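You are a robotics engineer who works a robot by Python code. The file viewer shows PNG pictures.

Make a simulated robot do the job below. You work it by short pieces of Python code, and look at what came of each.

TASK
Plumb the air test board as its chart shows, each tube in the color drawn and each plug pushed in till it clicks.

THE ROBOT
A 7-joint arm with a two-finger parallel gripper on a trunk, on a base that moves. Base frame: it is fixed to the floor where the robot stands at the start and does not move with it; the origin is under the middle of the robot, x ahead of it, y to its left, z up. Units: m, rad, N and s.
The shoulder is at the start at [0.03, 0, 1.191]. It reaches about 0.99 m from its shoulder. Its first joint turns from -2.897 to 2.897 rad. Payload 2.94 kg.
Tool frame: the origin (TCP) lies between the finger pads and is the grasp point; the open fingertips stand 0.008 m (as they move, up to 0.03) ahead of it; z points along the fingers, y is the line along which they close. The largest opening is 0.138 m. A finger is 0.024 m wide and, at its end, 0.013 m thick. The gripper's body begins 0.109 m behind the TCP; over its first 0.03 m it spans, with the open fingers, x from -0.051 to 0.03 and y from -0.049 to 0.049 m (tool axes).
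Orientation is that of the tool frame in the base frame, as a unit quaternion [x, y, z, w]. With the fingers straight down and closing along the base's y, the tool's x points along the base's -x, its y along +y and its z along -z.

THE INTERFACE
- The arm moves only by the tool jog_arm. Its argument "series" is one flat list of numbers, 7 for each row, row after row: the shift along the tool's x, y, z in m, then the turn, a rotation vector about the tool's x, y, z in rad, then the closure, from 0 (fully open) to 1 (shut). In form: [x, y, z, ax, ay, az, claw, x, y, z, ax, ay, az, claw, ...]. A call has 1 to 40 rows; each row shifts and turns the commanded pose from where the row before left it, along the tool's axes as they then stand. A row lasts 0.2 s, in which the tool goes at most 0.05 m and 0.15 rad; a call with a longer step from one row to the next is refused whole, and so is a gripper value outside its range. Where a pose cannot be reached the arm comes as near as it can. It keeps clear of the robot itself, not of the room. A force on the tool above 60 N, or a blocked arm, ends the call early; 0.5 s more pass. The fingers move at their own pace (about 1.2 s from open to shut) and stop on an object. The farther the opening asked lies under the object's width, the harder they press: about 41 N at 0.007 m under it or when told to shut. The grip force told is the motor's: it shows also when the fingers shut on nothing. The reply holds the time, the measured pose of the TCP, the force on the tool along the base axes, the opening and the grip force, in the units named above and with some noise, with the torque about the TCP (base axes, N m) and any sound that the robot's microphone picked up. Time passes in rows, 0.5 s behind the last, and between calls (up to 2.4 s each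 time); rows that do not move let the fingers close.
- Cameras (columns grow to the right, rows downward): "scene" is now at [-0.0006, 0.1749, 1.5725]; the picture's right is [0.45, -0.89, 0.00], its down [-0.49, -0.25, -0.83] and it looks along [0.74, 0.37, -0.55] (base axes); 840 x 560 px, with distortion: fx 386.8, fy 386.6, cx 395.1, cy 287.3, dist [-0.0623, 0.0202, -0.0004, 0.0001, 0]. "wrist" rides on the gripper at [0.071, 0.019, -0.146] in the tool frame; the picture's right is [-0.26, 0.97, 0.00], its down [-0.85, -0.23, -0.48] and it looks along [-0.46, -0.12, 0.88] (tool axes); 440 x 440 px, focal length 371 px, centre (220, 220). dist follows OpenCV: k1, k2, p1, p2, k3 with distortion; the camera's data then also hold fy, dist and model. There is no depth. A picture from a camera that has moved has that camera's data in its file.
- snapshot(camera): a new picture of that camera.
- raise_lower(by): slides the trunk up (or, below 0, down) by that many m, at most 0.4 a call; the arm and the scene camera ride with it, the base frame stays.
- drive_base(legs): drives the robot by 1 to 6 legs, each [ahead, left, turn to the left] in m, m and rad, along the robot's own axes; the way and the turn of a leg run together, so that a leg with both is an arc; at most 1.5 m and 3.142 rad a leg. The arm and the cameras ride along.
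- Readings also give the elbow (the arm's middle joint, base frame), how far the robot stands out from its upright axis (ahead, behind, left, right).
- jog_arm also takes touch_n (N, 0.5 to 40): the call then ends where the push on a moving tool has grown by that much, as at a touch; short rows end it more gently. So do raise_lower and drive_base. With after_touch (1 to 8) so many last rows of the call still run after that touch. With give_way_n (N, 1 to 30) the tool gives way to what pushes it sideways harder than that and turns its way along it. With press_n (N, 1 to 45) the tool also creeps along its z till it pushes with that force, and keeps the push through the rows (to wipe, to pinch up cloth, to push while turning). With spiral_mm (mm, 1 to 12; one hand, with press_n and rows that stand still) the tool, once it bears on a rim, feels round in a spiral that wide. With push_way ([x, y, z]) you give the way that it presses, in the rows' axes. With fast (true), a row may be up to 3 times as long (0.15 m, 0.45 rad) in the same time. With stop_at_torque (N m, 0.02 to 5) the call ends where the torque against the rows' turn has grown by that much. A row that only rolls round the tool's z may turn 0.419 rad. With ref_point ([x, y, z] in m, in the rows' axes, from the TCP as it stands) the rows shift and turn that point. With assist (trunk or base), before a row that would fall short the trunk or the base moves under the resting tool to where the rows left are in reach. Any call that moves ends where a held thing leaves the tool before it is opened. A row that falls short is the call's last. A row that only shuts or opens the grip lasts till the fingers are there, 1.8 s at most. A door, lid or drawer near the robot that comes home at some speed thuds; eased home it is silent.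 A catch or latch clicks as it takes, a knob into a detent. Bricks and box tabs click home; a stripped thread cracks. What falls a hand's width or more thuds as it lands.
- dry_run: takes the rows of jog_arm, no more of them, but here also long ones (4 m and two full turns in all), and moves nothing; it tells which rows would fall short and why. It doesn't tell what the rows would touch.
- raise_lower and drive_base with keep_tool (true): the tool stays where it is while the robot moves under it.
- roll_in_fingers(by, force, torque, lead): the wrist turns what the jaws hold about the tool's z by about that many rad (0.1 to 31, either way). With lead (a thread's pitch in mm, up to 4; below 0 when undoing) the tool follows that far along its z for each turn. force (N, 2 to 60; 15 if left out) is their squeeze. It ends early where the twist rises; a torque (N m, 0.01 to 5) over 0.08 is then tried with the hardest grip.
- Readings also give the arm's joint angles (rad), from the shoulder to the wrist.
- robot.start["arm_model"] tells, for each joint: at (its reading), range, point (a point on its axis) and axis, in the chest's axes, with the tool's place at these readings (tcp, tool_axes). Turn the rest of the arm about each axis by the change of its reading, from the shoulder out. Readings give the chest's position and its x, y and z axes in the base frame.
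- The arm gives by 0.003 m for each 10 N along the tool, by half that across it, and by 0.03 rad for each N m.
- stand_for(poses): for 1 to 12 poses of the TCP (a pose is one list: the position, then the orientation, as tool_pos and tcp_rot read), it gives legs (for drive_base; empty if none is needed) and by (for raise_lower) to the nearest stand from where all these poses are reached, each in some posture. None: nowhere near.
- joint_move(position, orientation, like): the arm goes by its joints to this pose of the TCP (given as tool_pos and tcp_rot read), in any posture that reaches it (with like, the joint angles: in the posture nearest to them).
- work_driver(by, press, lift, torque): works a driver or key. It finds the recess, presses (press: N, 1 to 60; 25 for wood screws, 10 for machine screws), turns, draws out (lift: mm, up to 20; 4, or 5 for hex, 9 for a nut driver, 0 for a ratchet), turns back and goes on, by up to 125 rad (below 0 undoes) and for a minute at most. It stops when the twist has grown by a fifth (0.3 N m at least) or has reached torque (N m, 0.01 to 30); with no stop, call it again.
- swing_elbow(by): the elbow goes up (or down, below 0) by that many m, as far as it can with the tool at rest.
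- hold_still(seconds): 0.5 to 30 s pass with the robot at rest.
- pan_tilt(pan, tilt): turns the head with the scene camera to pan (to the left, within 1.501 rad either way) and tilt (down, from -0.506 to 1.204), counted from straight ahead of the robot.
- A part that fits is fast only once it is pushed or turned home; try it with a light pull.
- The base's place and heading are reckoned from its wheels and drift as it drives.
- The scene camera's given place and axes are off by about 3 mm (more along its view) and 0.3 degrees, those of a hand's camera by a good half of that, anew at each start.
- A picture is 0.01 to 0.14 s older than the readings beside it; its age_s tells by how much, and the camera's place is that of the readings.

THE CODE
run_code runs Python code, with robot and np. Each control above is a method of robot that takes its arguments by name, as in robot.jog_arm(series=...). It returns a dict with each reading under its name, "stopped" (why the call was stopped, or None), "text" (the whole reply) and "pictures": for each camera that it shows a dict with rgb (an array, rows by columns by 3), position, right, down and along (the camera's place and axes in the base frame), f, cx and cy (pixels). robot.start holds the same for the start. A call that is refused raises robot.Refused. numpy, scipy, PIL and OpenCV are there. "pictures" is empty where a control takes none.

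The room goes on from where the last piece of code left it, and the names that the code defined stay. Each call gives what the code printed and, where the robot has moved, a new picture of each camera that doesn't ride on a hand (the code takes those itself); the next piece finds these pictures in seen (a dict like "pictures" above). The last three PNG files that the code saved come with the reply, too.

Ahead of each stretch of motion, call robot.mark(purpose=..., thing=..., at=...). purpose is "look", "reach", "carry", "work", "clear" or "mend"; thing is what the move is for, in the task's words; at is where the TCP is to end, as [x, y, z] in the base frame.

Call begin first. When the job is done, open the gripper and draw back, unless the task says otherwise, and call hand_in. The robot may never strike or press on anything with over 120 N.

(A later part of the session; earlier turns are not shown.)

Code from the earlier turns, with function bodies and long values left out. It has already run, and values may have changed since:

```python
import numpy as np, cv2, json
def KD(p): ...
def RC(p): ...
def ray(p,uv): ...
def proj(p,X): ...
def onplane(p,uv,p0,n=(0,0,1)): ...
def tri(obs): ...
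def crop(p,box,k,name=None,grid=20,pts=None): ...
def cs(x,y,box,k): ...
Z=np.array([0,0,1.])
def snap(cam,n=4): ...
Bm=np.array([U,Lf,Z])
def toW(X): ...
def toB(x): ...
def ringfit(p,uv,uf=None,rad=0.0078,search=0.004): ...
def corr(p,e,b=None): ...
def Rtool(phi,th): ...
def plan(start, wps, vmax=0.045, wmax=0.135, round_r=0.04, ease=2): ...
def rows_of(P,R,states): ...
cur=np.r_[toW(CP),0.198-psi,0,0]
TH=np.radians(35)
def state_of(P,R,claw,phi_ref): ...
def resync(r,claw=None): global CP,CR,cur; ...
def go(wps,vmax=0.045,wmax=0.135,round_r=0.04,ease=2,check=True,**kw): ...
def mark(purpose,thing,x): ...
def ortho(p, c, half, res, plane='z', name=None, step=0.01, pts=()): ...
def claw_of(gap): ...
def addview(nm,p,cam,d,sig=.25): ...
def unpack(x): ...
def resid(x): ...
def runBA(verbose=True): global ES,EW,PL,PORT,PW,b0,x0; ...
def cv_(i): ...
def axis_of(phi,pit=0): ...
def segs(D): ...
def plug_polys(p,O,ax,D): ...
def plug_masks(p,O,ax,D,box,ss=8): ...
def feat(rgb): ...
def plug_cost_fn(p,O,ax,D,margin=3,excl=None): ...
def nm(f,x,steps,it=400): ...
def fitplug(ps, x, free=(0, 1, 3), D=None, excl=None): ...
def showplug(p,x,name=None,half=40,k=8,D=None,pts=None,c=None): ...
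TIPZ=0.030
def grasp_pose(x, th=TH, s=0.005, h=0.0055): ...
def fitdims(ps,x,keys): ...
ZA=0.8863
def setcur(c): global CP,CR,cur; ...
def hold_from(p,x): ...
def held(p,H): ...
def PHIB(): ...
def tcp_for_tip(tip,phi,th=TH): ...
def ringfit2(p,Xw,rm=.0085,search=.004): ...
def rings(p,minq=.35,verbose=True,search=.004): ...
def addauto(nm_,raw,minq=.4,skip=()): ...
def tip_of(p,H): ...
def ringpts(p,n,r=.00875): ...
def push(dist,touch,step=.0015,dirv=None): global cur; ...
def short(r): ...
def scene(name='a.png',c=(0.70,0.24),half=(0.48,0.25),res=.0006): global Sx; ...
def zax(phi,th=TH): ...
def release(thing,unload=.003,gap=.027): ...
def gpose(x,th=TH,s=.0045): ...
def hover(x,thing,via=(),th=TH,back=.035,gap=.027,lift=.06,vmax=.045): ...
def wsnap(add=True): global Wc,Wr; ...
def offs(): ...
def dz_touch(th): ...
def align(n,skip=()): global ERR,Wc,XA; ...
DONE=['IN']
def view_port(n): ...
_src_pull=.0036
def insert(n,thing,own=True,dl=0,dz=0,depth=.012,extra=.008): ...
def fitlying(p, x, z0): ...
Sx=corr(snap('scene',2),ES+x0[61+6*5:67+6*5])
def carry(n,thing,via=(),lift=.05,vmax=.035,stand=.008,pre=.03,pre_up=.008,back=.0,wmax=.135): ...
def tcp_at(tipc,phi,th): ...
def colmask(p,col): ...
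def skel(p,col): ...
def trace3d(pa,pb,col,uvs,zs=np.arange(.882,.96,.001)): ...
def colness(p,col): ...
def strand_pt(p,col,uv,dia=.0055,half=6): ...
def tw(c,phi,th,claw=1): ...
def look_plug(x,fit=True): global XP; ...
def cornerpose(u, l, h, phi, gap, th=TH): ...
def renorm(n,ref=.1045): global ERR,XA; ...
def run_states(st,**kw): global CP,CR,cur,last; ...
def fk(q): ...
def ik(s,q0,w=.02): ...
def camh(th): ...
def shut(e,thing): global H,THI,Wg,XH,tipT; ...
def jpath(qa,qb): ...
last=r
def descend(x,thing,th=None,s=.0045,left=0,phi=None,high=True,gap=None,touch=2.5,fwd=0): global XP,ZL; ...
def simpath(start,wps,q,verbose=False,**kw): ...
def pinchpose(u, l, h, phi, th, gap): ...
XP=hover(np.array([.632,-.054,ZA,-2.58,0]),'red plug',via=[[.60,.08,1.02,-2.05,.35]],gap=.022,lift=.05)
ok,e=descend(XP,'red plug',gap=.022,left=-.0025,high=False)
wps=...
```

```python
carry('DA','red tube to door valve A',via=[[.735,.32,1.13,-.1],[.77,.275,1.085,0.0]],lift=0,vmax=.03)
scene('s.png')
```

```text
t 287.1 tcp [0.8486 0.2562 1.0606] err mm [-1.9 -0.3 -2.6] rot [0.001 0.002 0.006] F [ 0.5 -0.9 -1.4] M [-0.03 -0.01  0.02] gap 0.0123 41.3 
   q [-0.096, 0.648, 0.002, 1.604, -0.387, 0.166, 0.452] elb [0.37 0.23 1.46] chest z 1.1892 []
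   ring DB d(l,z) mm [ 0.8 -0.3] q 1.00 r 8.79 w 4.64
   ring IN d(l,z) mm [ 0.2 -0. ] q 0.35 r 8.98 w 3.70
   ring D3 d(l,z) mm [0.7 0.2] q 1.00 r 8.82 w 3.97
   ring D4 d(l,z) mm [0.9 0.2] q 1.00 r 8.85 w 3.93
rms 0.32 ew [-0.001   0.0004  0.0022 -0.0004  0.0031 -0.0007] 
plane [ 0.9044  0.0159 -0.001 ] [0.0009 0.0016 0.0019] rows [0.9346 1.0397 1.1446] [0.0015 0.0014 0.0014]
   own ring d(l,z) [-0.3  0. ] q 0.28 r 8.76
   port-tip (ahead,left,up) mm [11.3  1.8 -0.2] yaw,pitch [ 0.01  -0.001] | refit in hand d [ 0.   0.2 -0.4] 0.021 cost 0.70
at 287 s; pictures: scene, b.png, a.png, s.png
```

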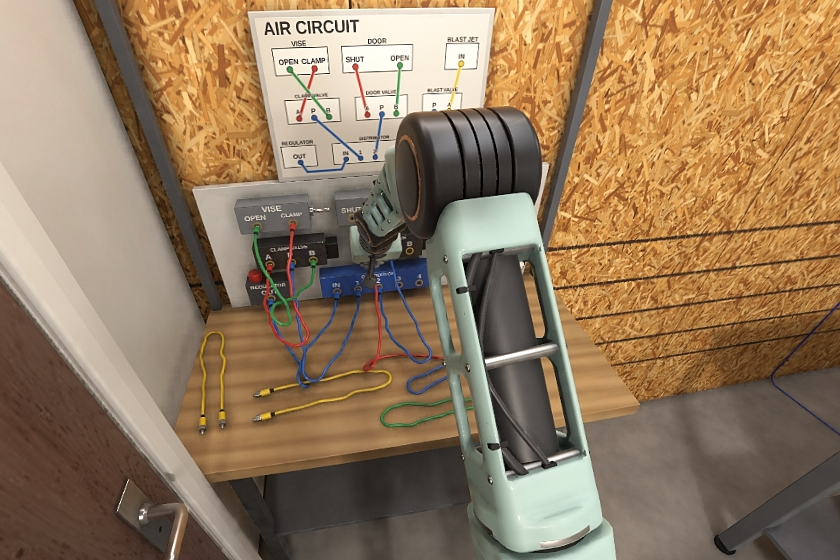

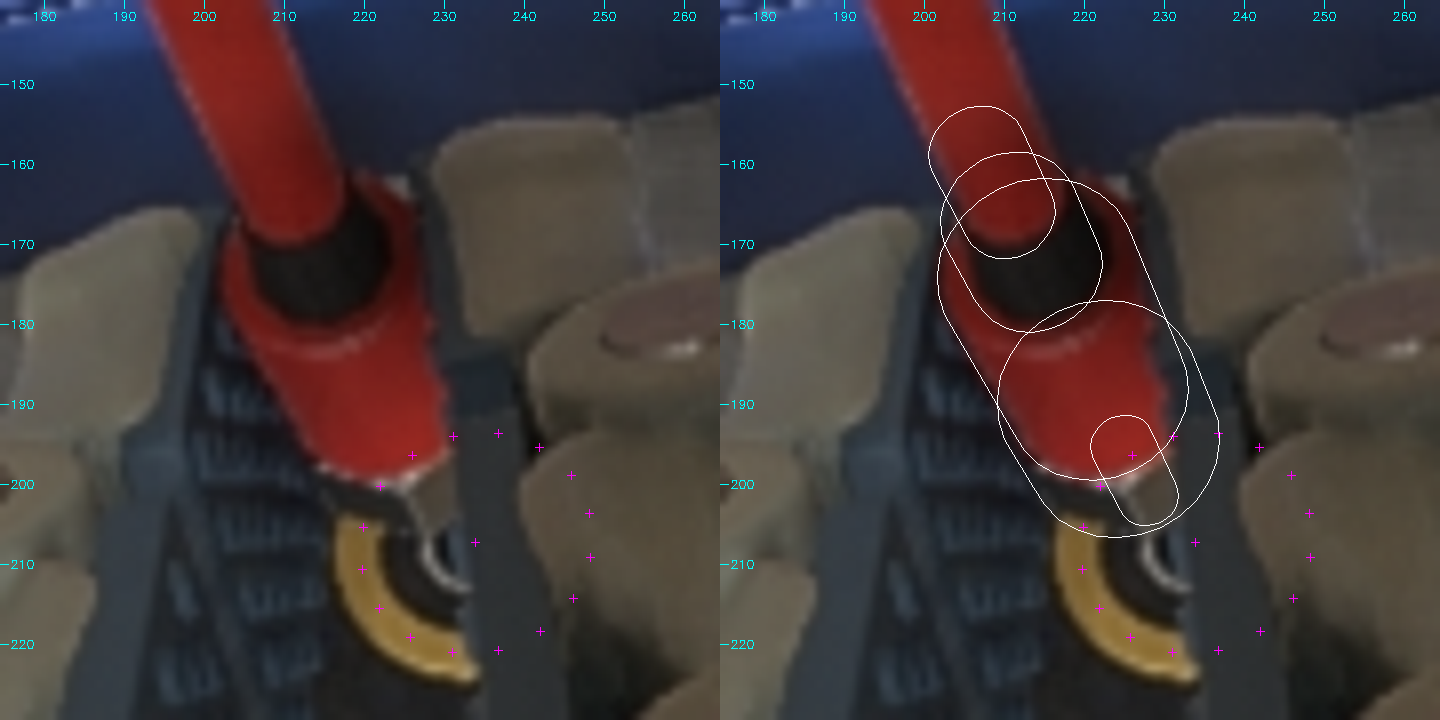

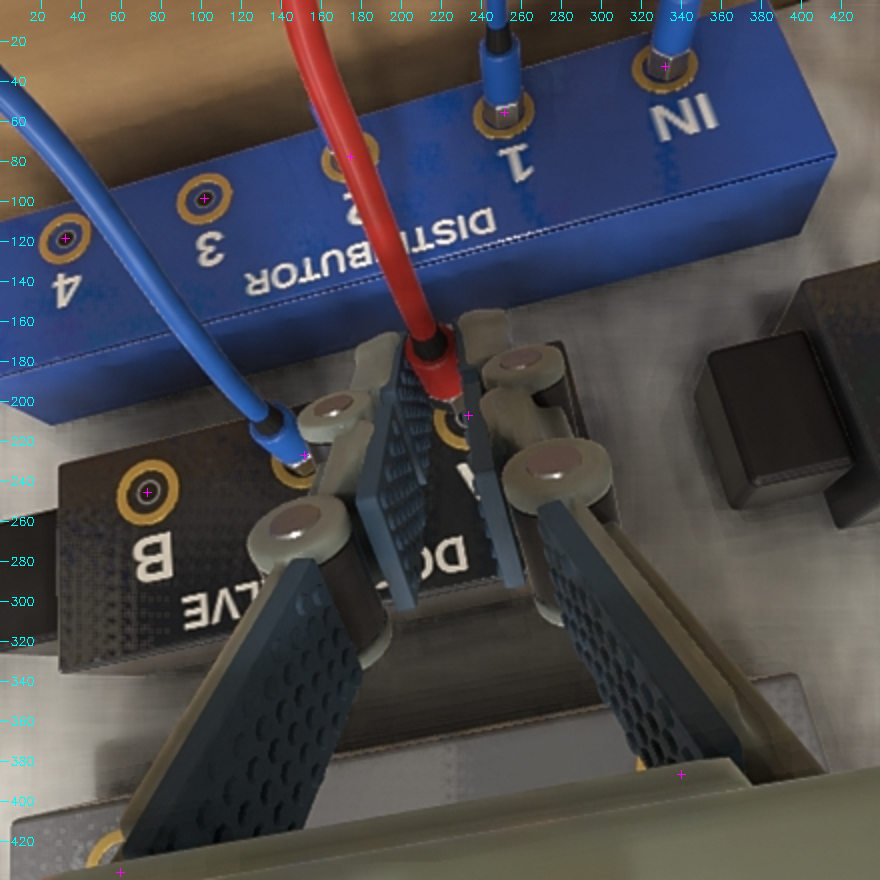

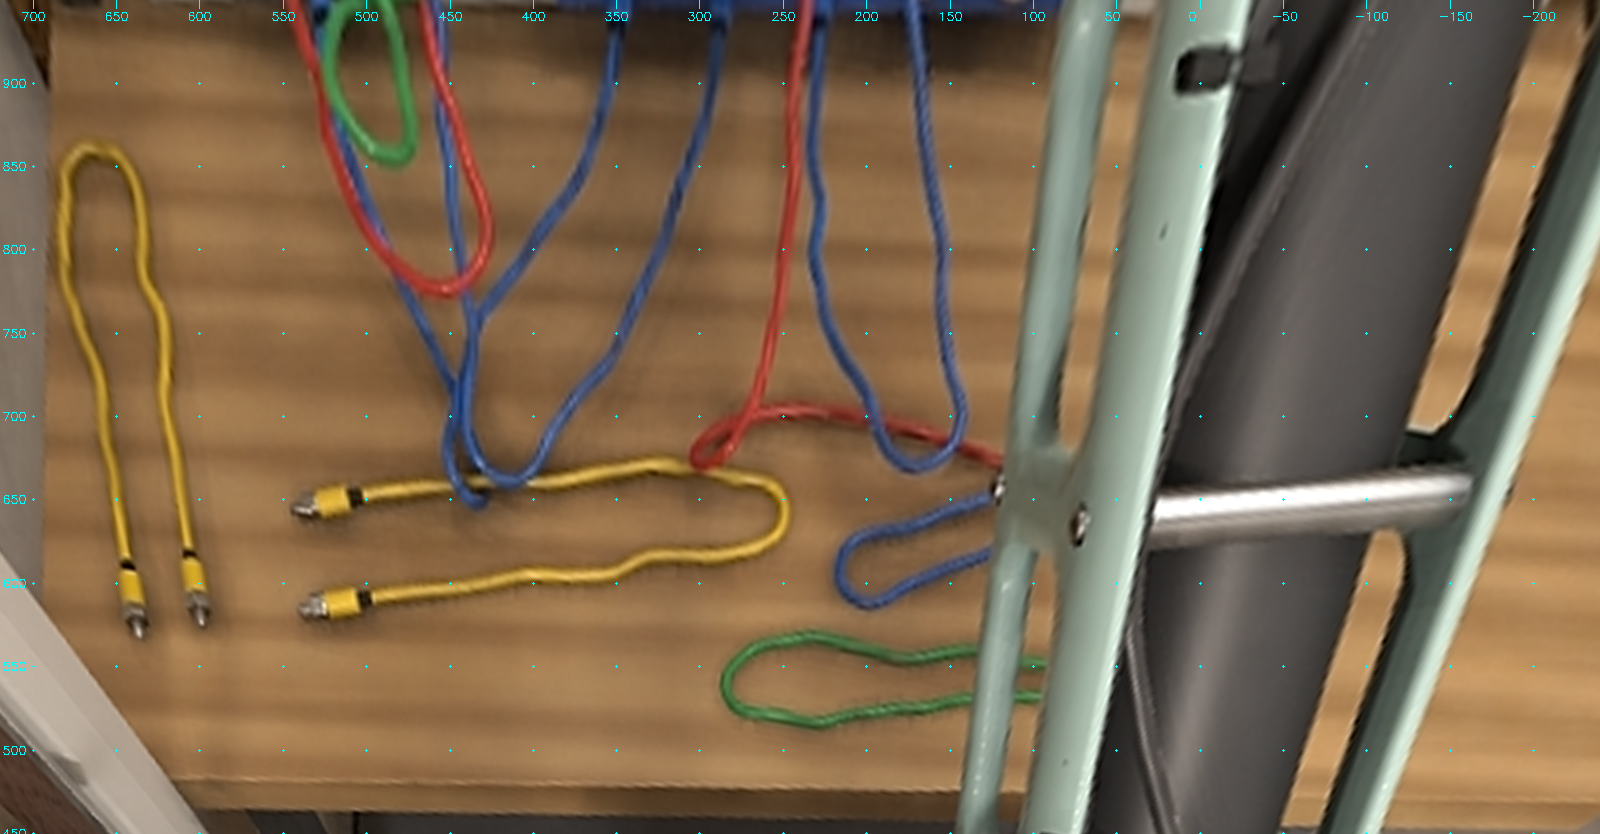

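```python
print(_src_pull);_src_pull=max(_src_pull,.0045)
ok=insert('DA','red plug at door valve A');print(ok,DONE)
scene('s.png')
```

```text
0.0036
   correcting (left,up) mm [ 1.5 -0.9]
t 289.5 tcp [0.8638 0.2588 1.0615] err mm [-4.1  1.1 -0.8] rot [-0.001  0.005 -0.003] F [-1.8 -0.8 -0.7] M [0.04 0.05 0.  ] gap 0.0123 40.5 
   q [-0.096, 0.689, 0.01, 1.525, -0.379, 0.208, 0.449] elb [0.39 0.23 1.45] chest z 1.1892 []
   depth mm 3.8
t 291.3 tcp [0.8732 0.2582 1.0604] err mm [-8.7  0.6 -1.9] rot [-0.001  0.015 -0.001] F [-13.5  -2.1  -0.3] M [-0.07  0.29 -0.04] gap 0.0123 40.6 
   q [-0.077, 0.721, 0.033, 1.466, -0.374, 0.25, 0.428] elb [0.39 0.23 1.44] chest z 1.189 ['heard: snap']
   depth mm 13.2
t 292.4 tcp [0.8738 0.2583 1.059 ] err mm [ 3.3  0.6 -3.3] rot [ 0.002 -0.    -0.002] F [ 6.3 -0.7 -3.8] M [-0.01 -0.05 -0.02] gap 0.0123 40.8 
   q [-0.091, 0.705, 0.012, 1.499, -0.377, 0.209, 0.442] elb [0.39 0.23 1.44] chest z 1.1893 ['mean force: [6.71, 0.48, -4.41]']
   pull 6.7 N, came back -0.6 mm
True ['IN', 'RO', 'CP', 'D1', 'CA', 'VC', 'CB', 'VO', 'D2', 'DP', 'DA']
at 292 s; pictures: scene, b.png, s.png
```

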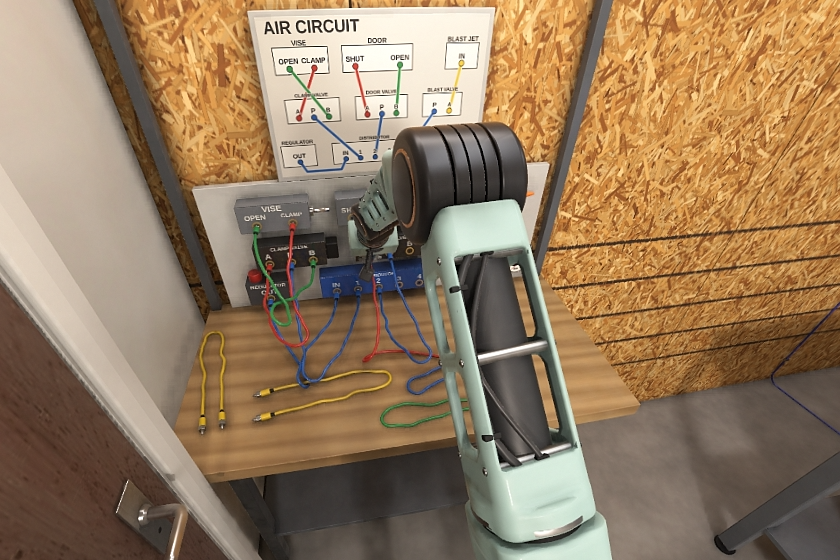

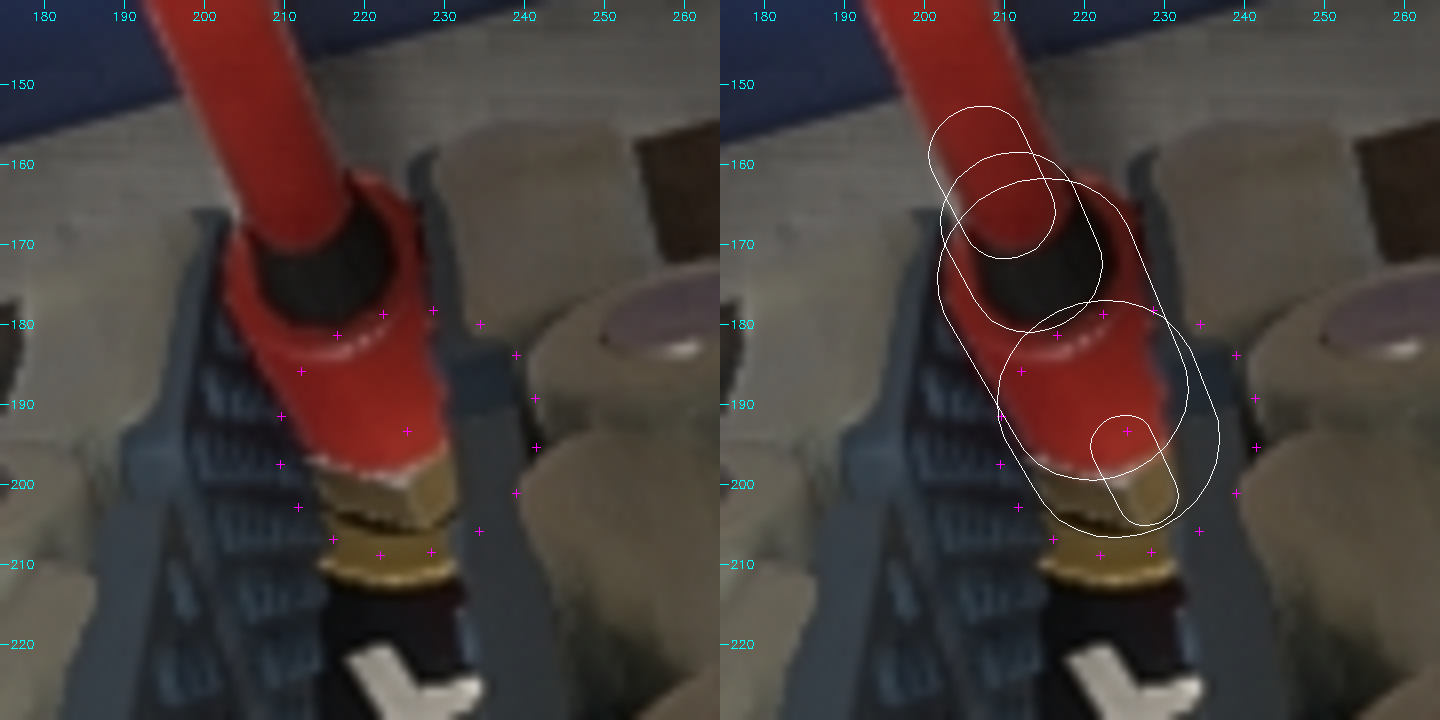

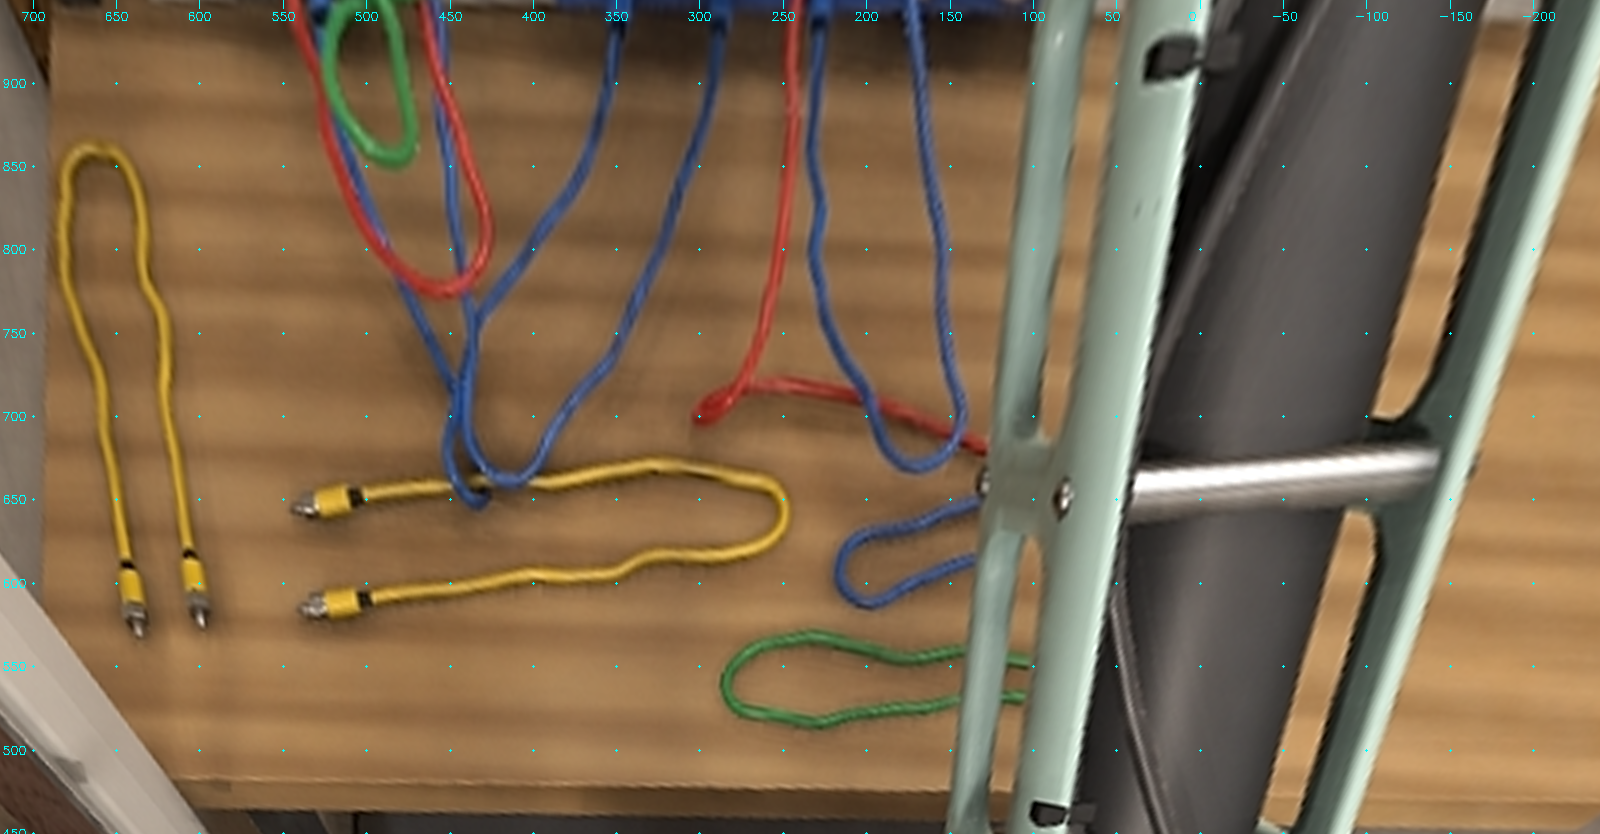

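```python
release('red plug at door valve A',unload=.004,gap=.024)
XP=hover(np.array([.648,.04,ZA,-1.9,0]),'other red plug',via=[[.73,.17,1.10,-.8,TH]],gap=.024,lift=.06,back=.05)
ortho(Wc,[.655,.02,ZA],(.12,.08),.00016,name='c.png');scene('b.png')
```

```text
t 293.4 tcp [0.8745 0.2577 1.0603] err mm [-0.1 -0.  -2. ] rot [ 0.    -0.003  0.002] F [-0.1 -0.5 -0.3] M [-0.01  0.    0.  ] gap 0.0237 0.0 
   q [-0.086, 0.709, 0.021, 1.492, -0.375, 0.216, 0.435] elb [0.39 0.23 1.44] chest z 1.1894 []
t 297.7 tcp [0.6554 0.0692 0.9494] err mm [-2.8 -0.6 -2.2] rot [-0.003  0.001 -0.001] F [ 0.4  0.6 -0.7] M [0.02 0.01 0.01] gap 0.0237 0.1 
   q [-0.443, 1.012, -0.677, 1.445, -0.03, 1.002, 1.888] elb [0.43 0.33 1.36] chest z 1.1891 []
plug [0.6632 0.0326 0.8863 0.3676 1.6799] cost 0.38 moved mm [15.2 -7.4]
at 298 s; pictures: scene, a.png, c.png, b.png
```

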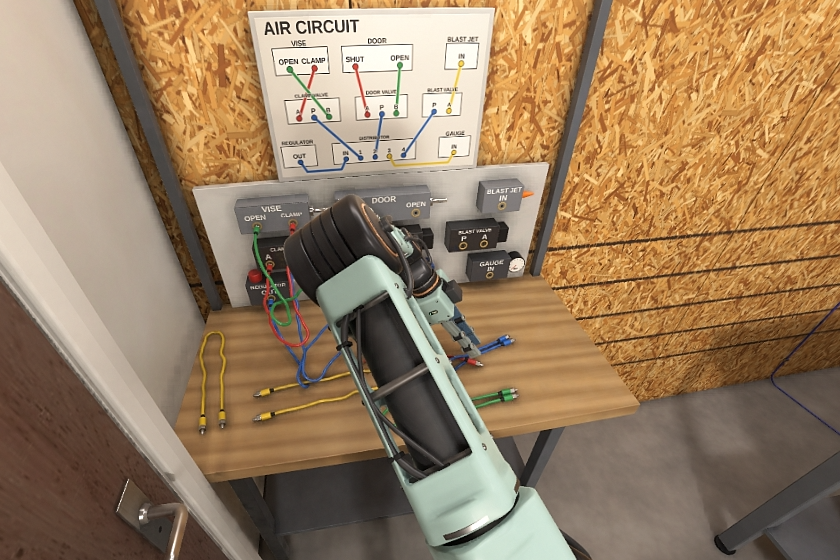

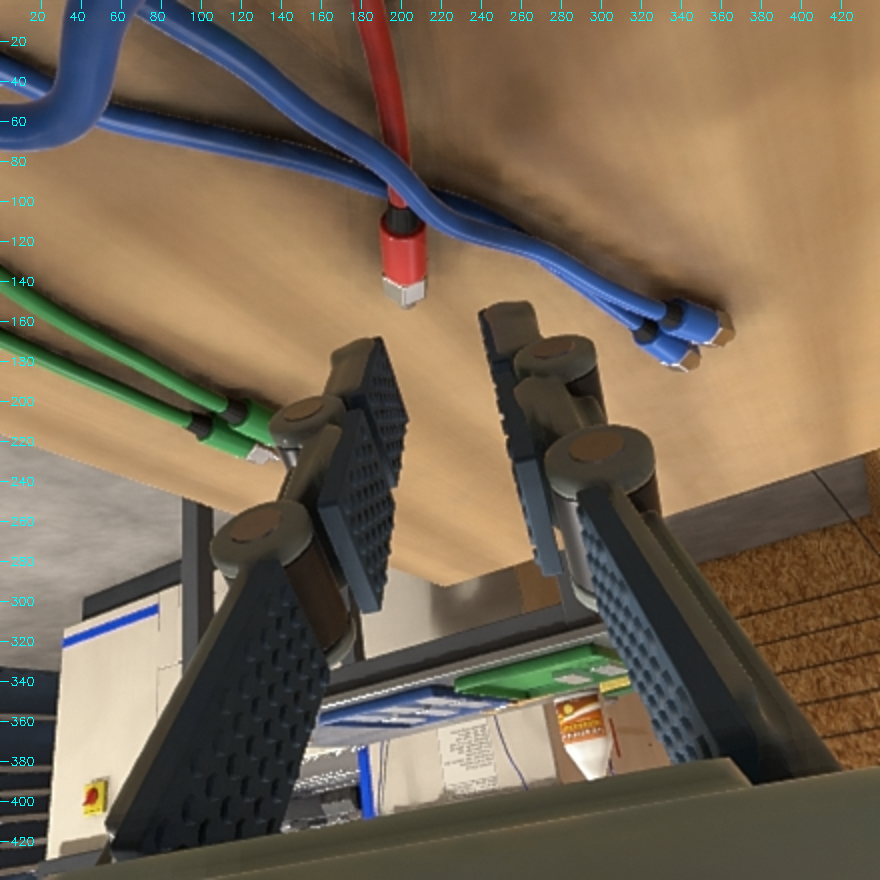

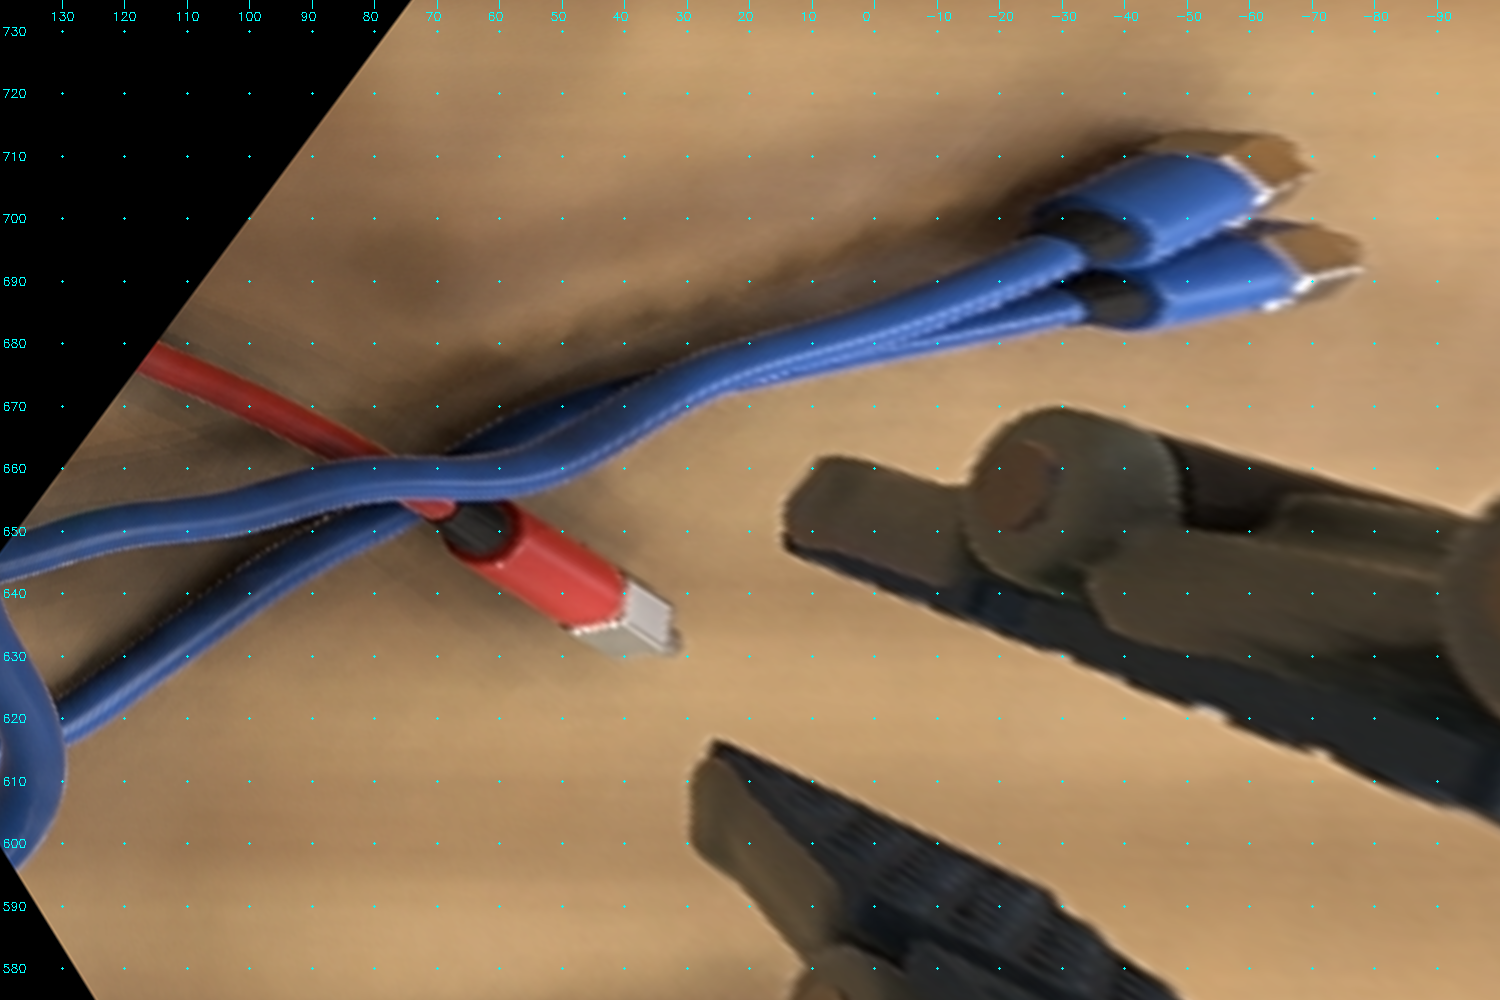

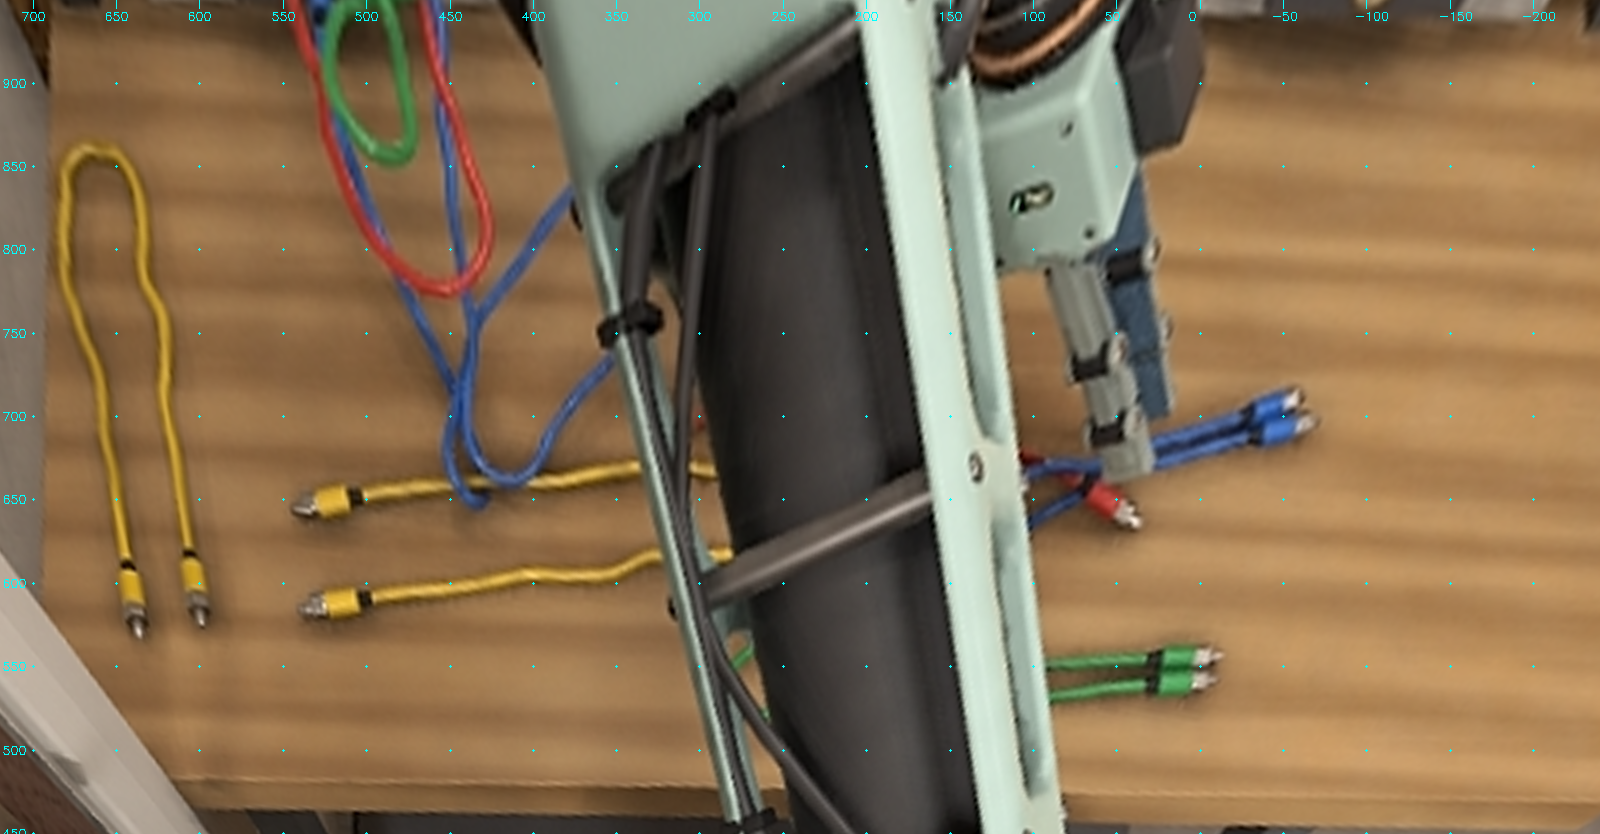

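```python
thp=np.radians(12)
Pn=pinchpose(.681,.012,.007,-1.28,thp,.018);print(Pn,offs())
mark('mend','blue tube lying over the red plug',Pn)
go([np.r_[Pn[:3]+Z*.028+[-.004,.008,0],Pn[3:]],Pn],vmax=.012,wmax=.1,ease=1,round_r=.012)
wsnap();crop(Wc,(0,0,440,440),2,'a.png');crop(Wc,(150,110,310,270),6,'b.png',grid=10);scene('s.png',c=(.65,.06),half=(.2,.12),res=.0003)
```

```text
[ 0.6792  0.018   0.918  -1.28    0.2094  0.8696] [-0.0028 -0.0006 -0.0022]
t 300.2 tcp [0.6778 0.0179 0.9169] err mm [-1.4 -0.1 -1.1] rot [-0.002 -0.003  0.001] F [0.4 0.4 0. ] M [-0.01  0.   -0.03] gap 0.0182 0.0 
   q [0.052, 0.827, -0.274, 1.574, 0.033, 0.646, 1.011] elb [0.42 0.19 1.41] chest z 1.1891 []
at 300 s; pictures: scene, a.png, b.png, s.png
```

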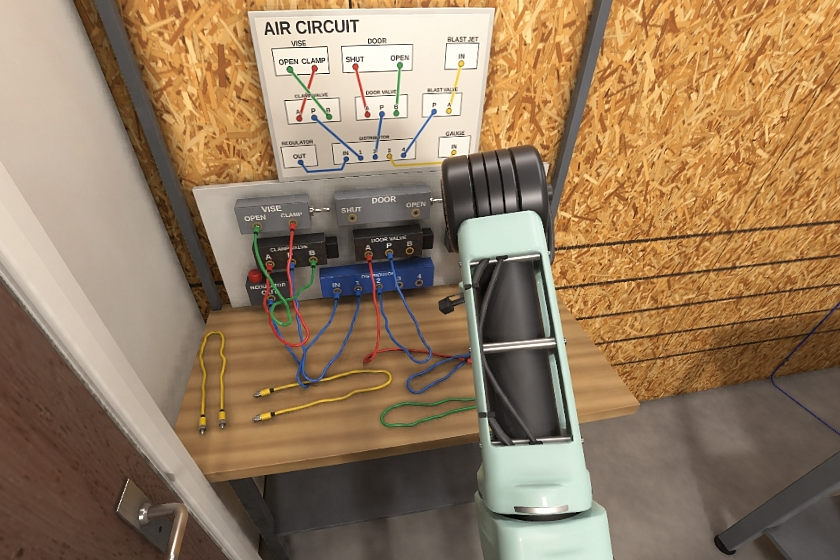

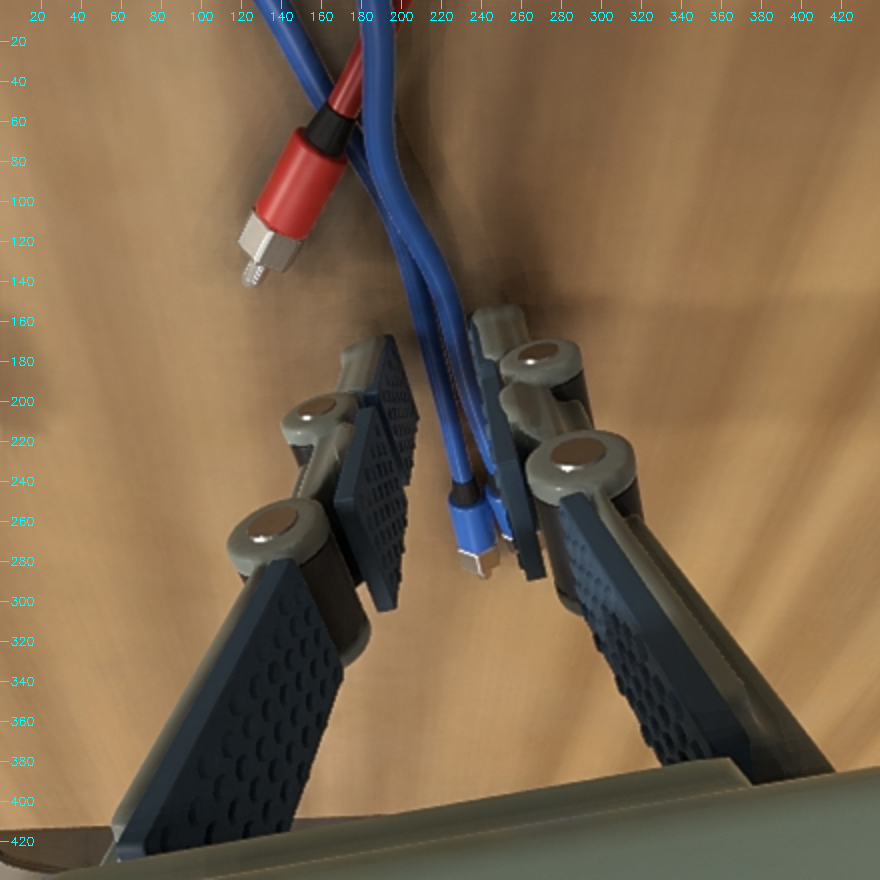

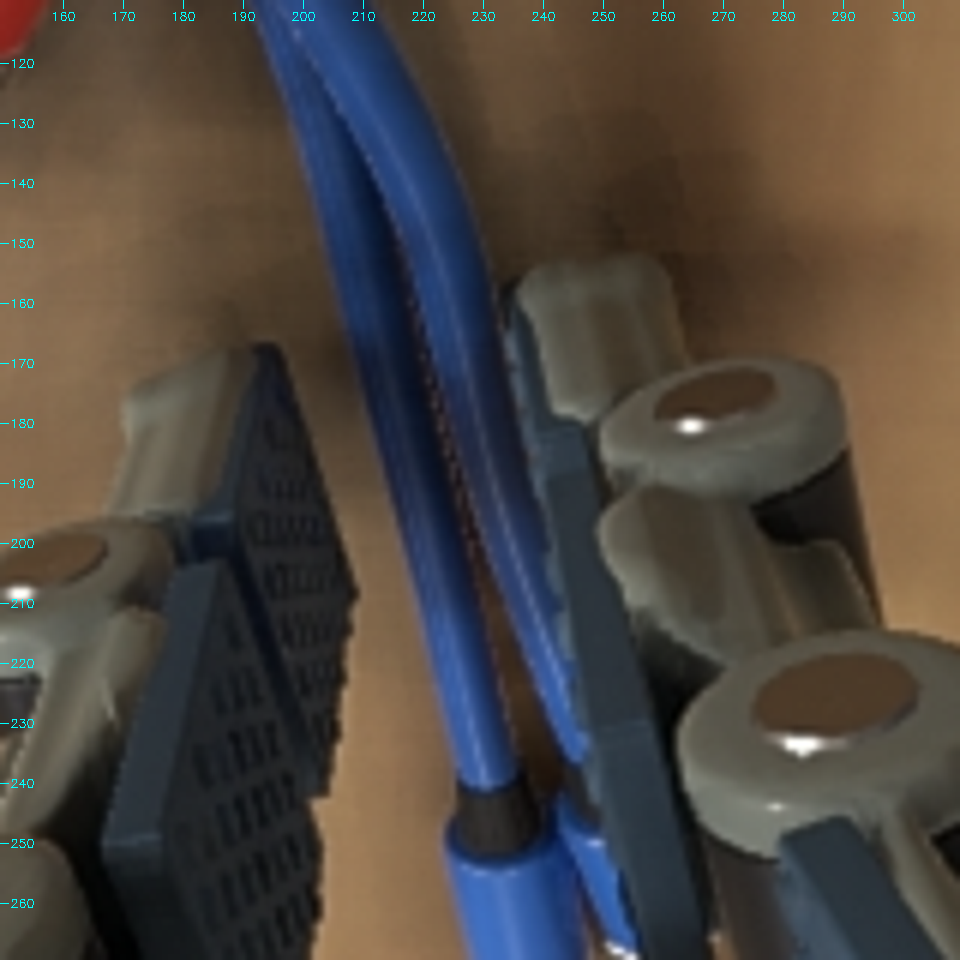

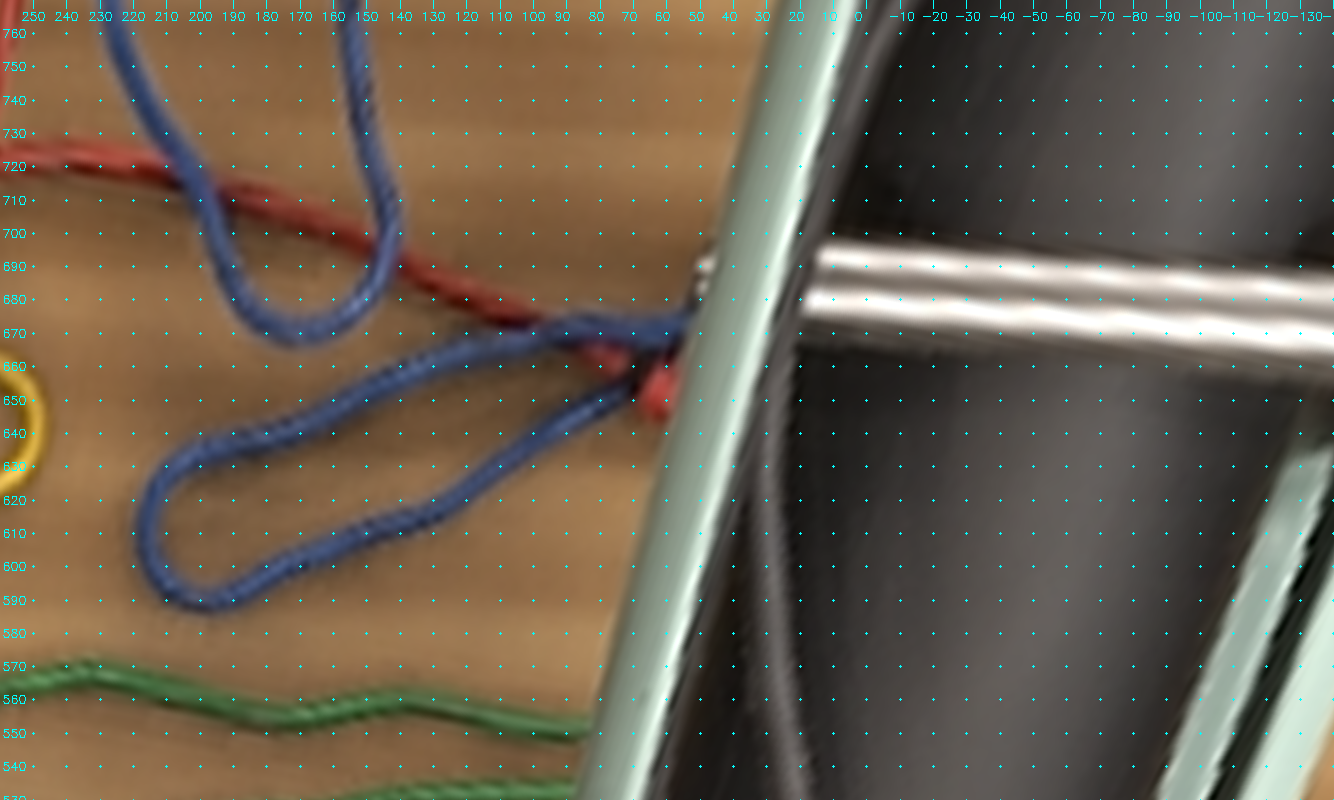

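```python
print(toW(Wc['position']));ortho(Wc,[.67,.03,ZA],(.075,.05),.0001,name='c.png')
P=toW(np.array(last['tool_pos']));R=Bm@Rtool(cur[3],cur[4]);print('corner',P+R@[.012,0,TIPZ],'camh z',Wc['position'][2]-camh(cur[4]))
```

```text
[0.6654 0.1183 1.0427]
corner [0.6763 0.0231 0.8851] camh z 0.8895799105375383
at 300 s; pictures: c.png
```

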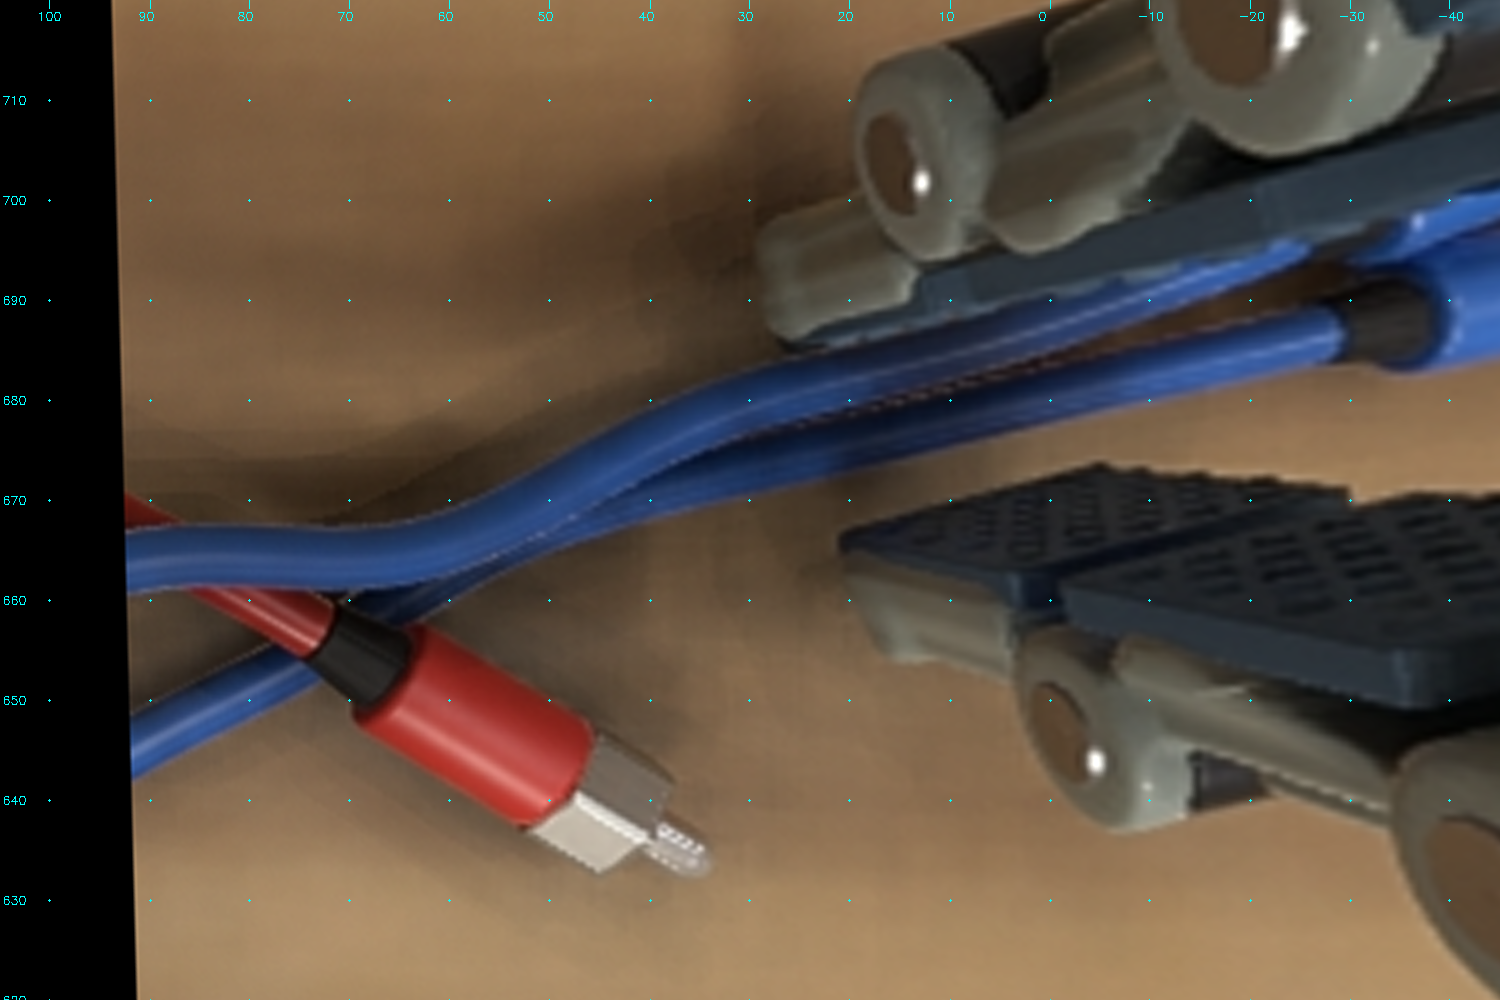

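```python
a=cur.copy();a[:3]+=[.003,0,.004];b=a.copy();b[5]=1
r=run_states(np.array([a,b,b]))
if .003<r['finger_gap']<.007:
    zc=cur[2]
    mark('mend','blue tube lying over the red plug',[.595,.025,zc-.006])
    go([np.r_[.678,.02,zc+.028,-1.3,thp,1],np.r_[.605,.022,zc+.028,-1.55,thp,1],np.r_[.594,.025,zc-.005,-1.58,thp,1]],vmax=.015,ease=2,round_r=.02)
wsnap();crop(Wc,(0,0,440,440),2,'a.png');ortho(Wc,[.64,.03,ZA],(.12,.08),.00016,name='c.png');scene('s.png',c=(.65,.06),half=(.2,.12),res=.0003)
```

```text
t 301.4 tcp [0.6811 0.0193 0.9211] err mm [-1.1  1.3 -0.9] rot [0.    0.003 0.   ] F [ 1.  -0.2  0.7] M [ 0.01 -0.    0.01] gap 0.0054 41.1 
   q [0.051, 0.831, -0.276, 1.553, 0.031, 0.672, 1.011] elb [0.42 0.19 1.41] chest z 1.1891 ['mean force: [-0.08, 0.28, 0.27]']
t 304.4 tcp [0.5924 0.0257 0.9175] err mm [-1.6  0.7  0.5] rot [-0.002 -0.001  0.005] F [-0.8  1.1  1.1] M [-0.01 -0.01 -0.02] gap 0.0049 41.4 
   q [-0.04, 0.712, -0.384, 1.854, 0.084, 0.56, 1.241] elb [0.39 0.21 1.44] chest z 1.1891 []
at 308 s; pictures: scene, a.png, c.png, s.png
```

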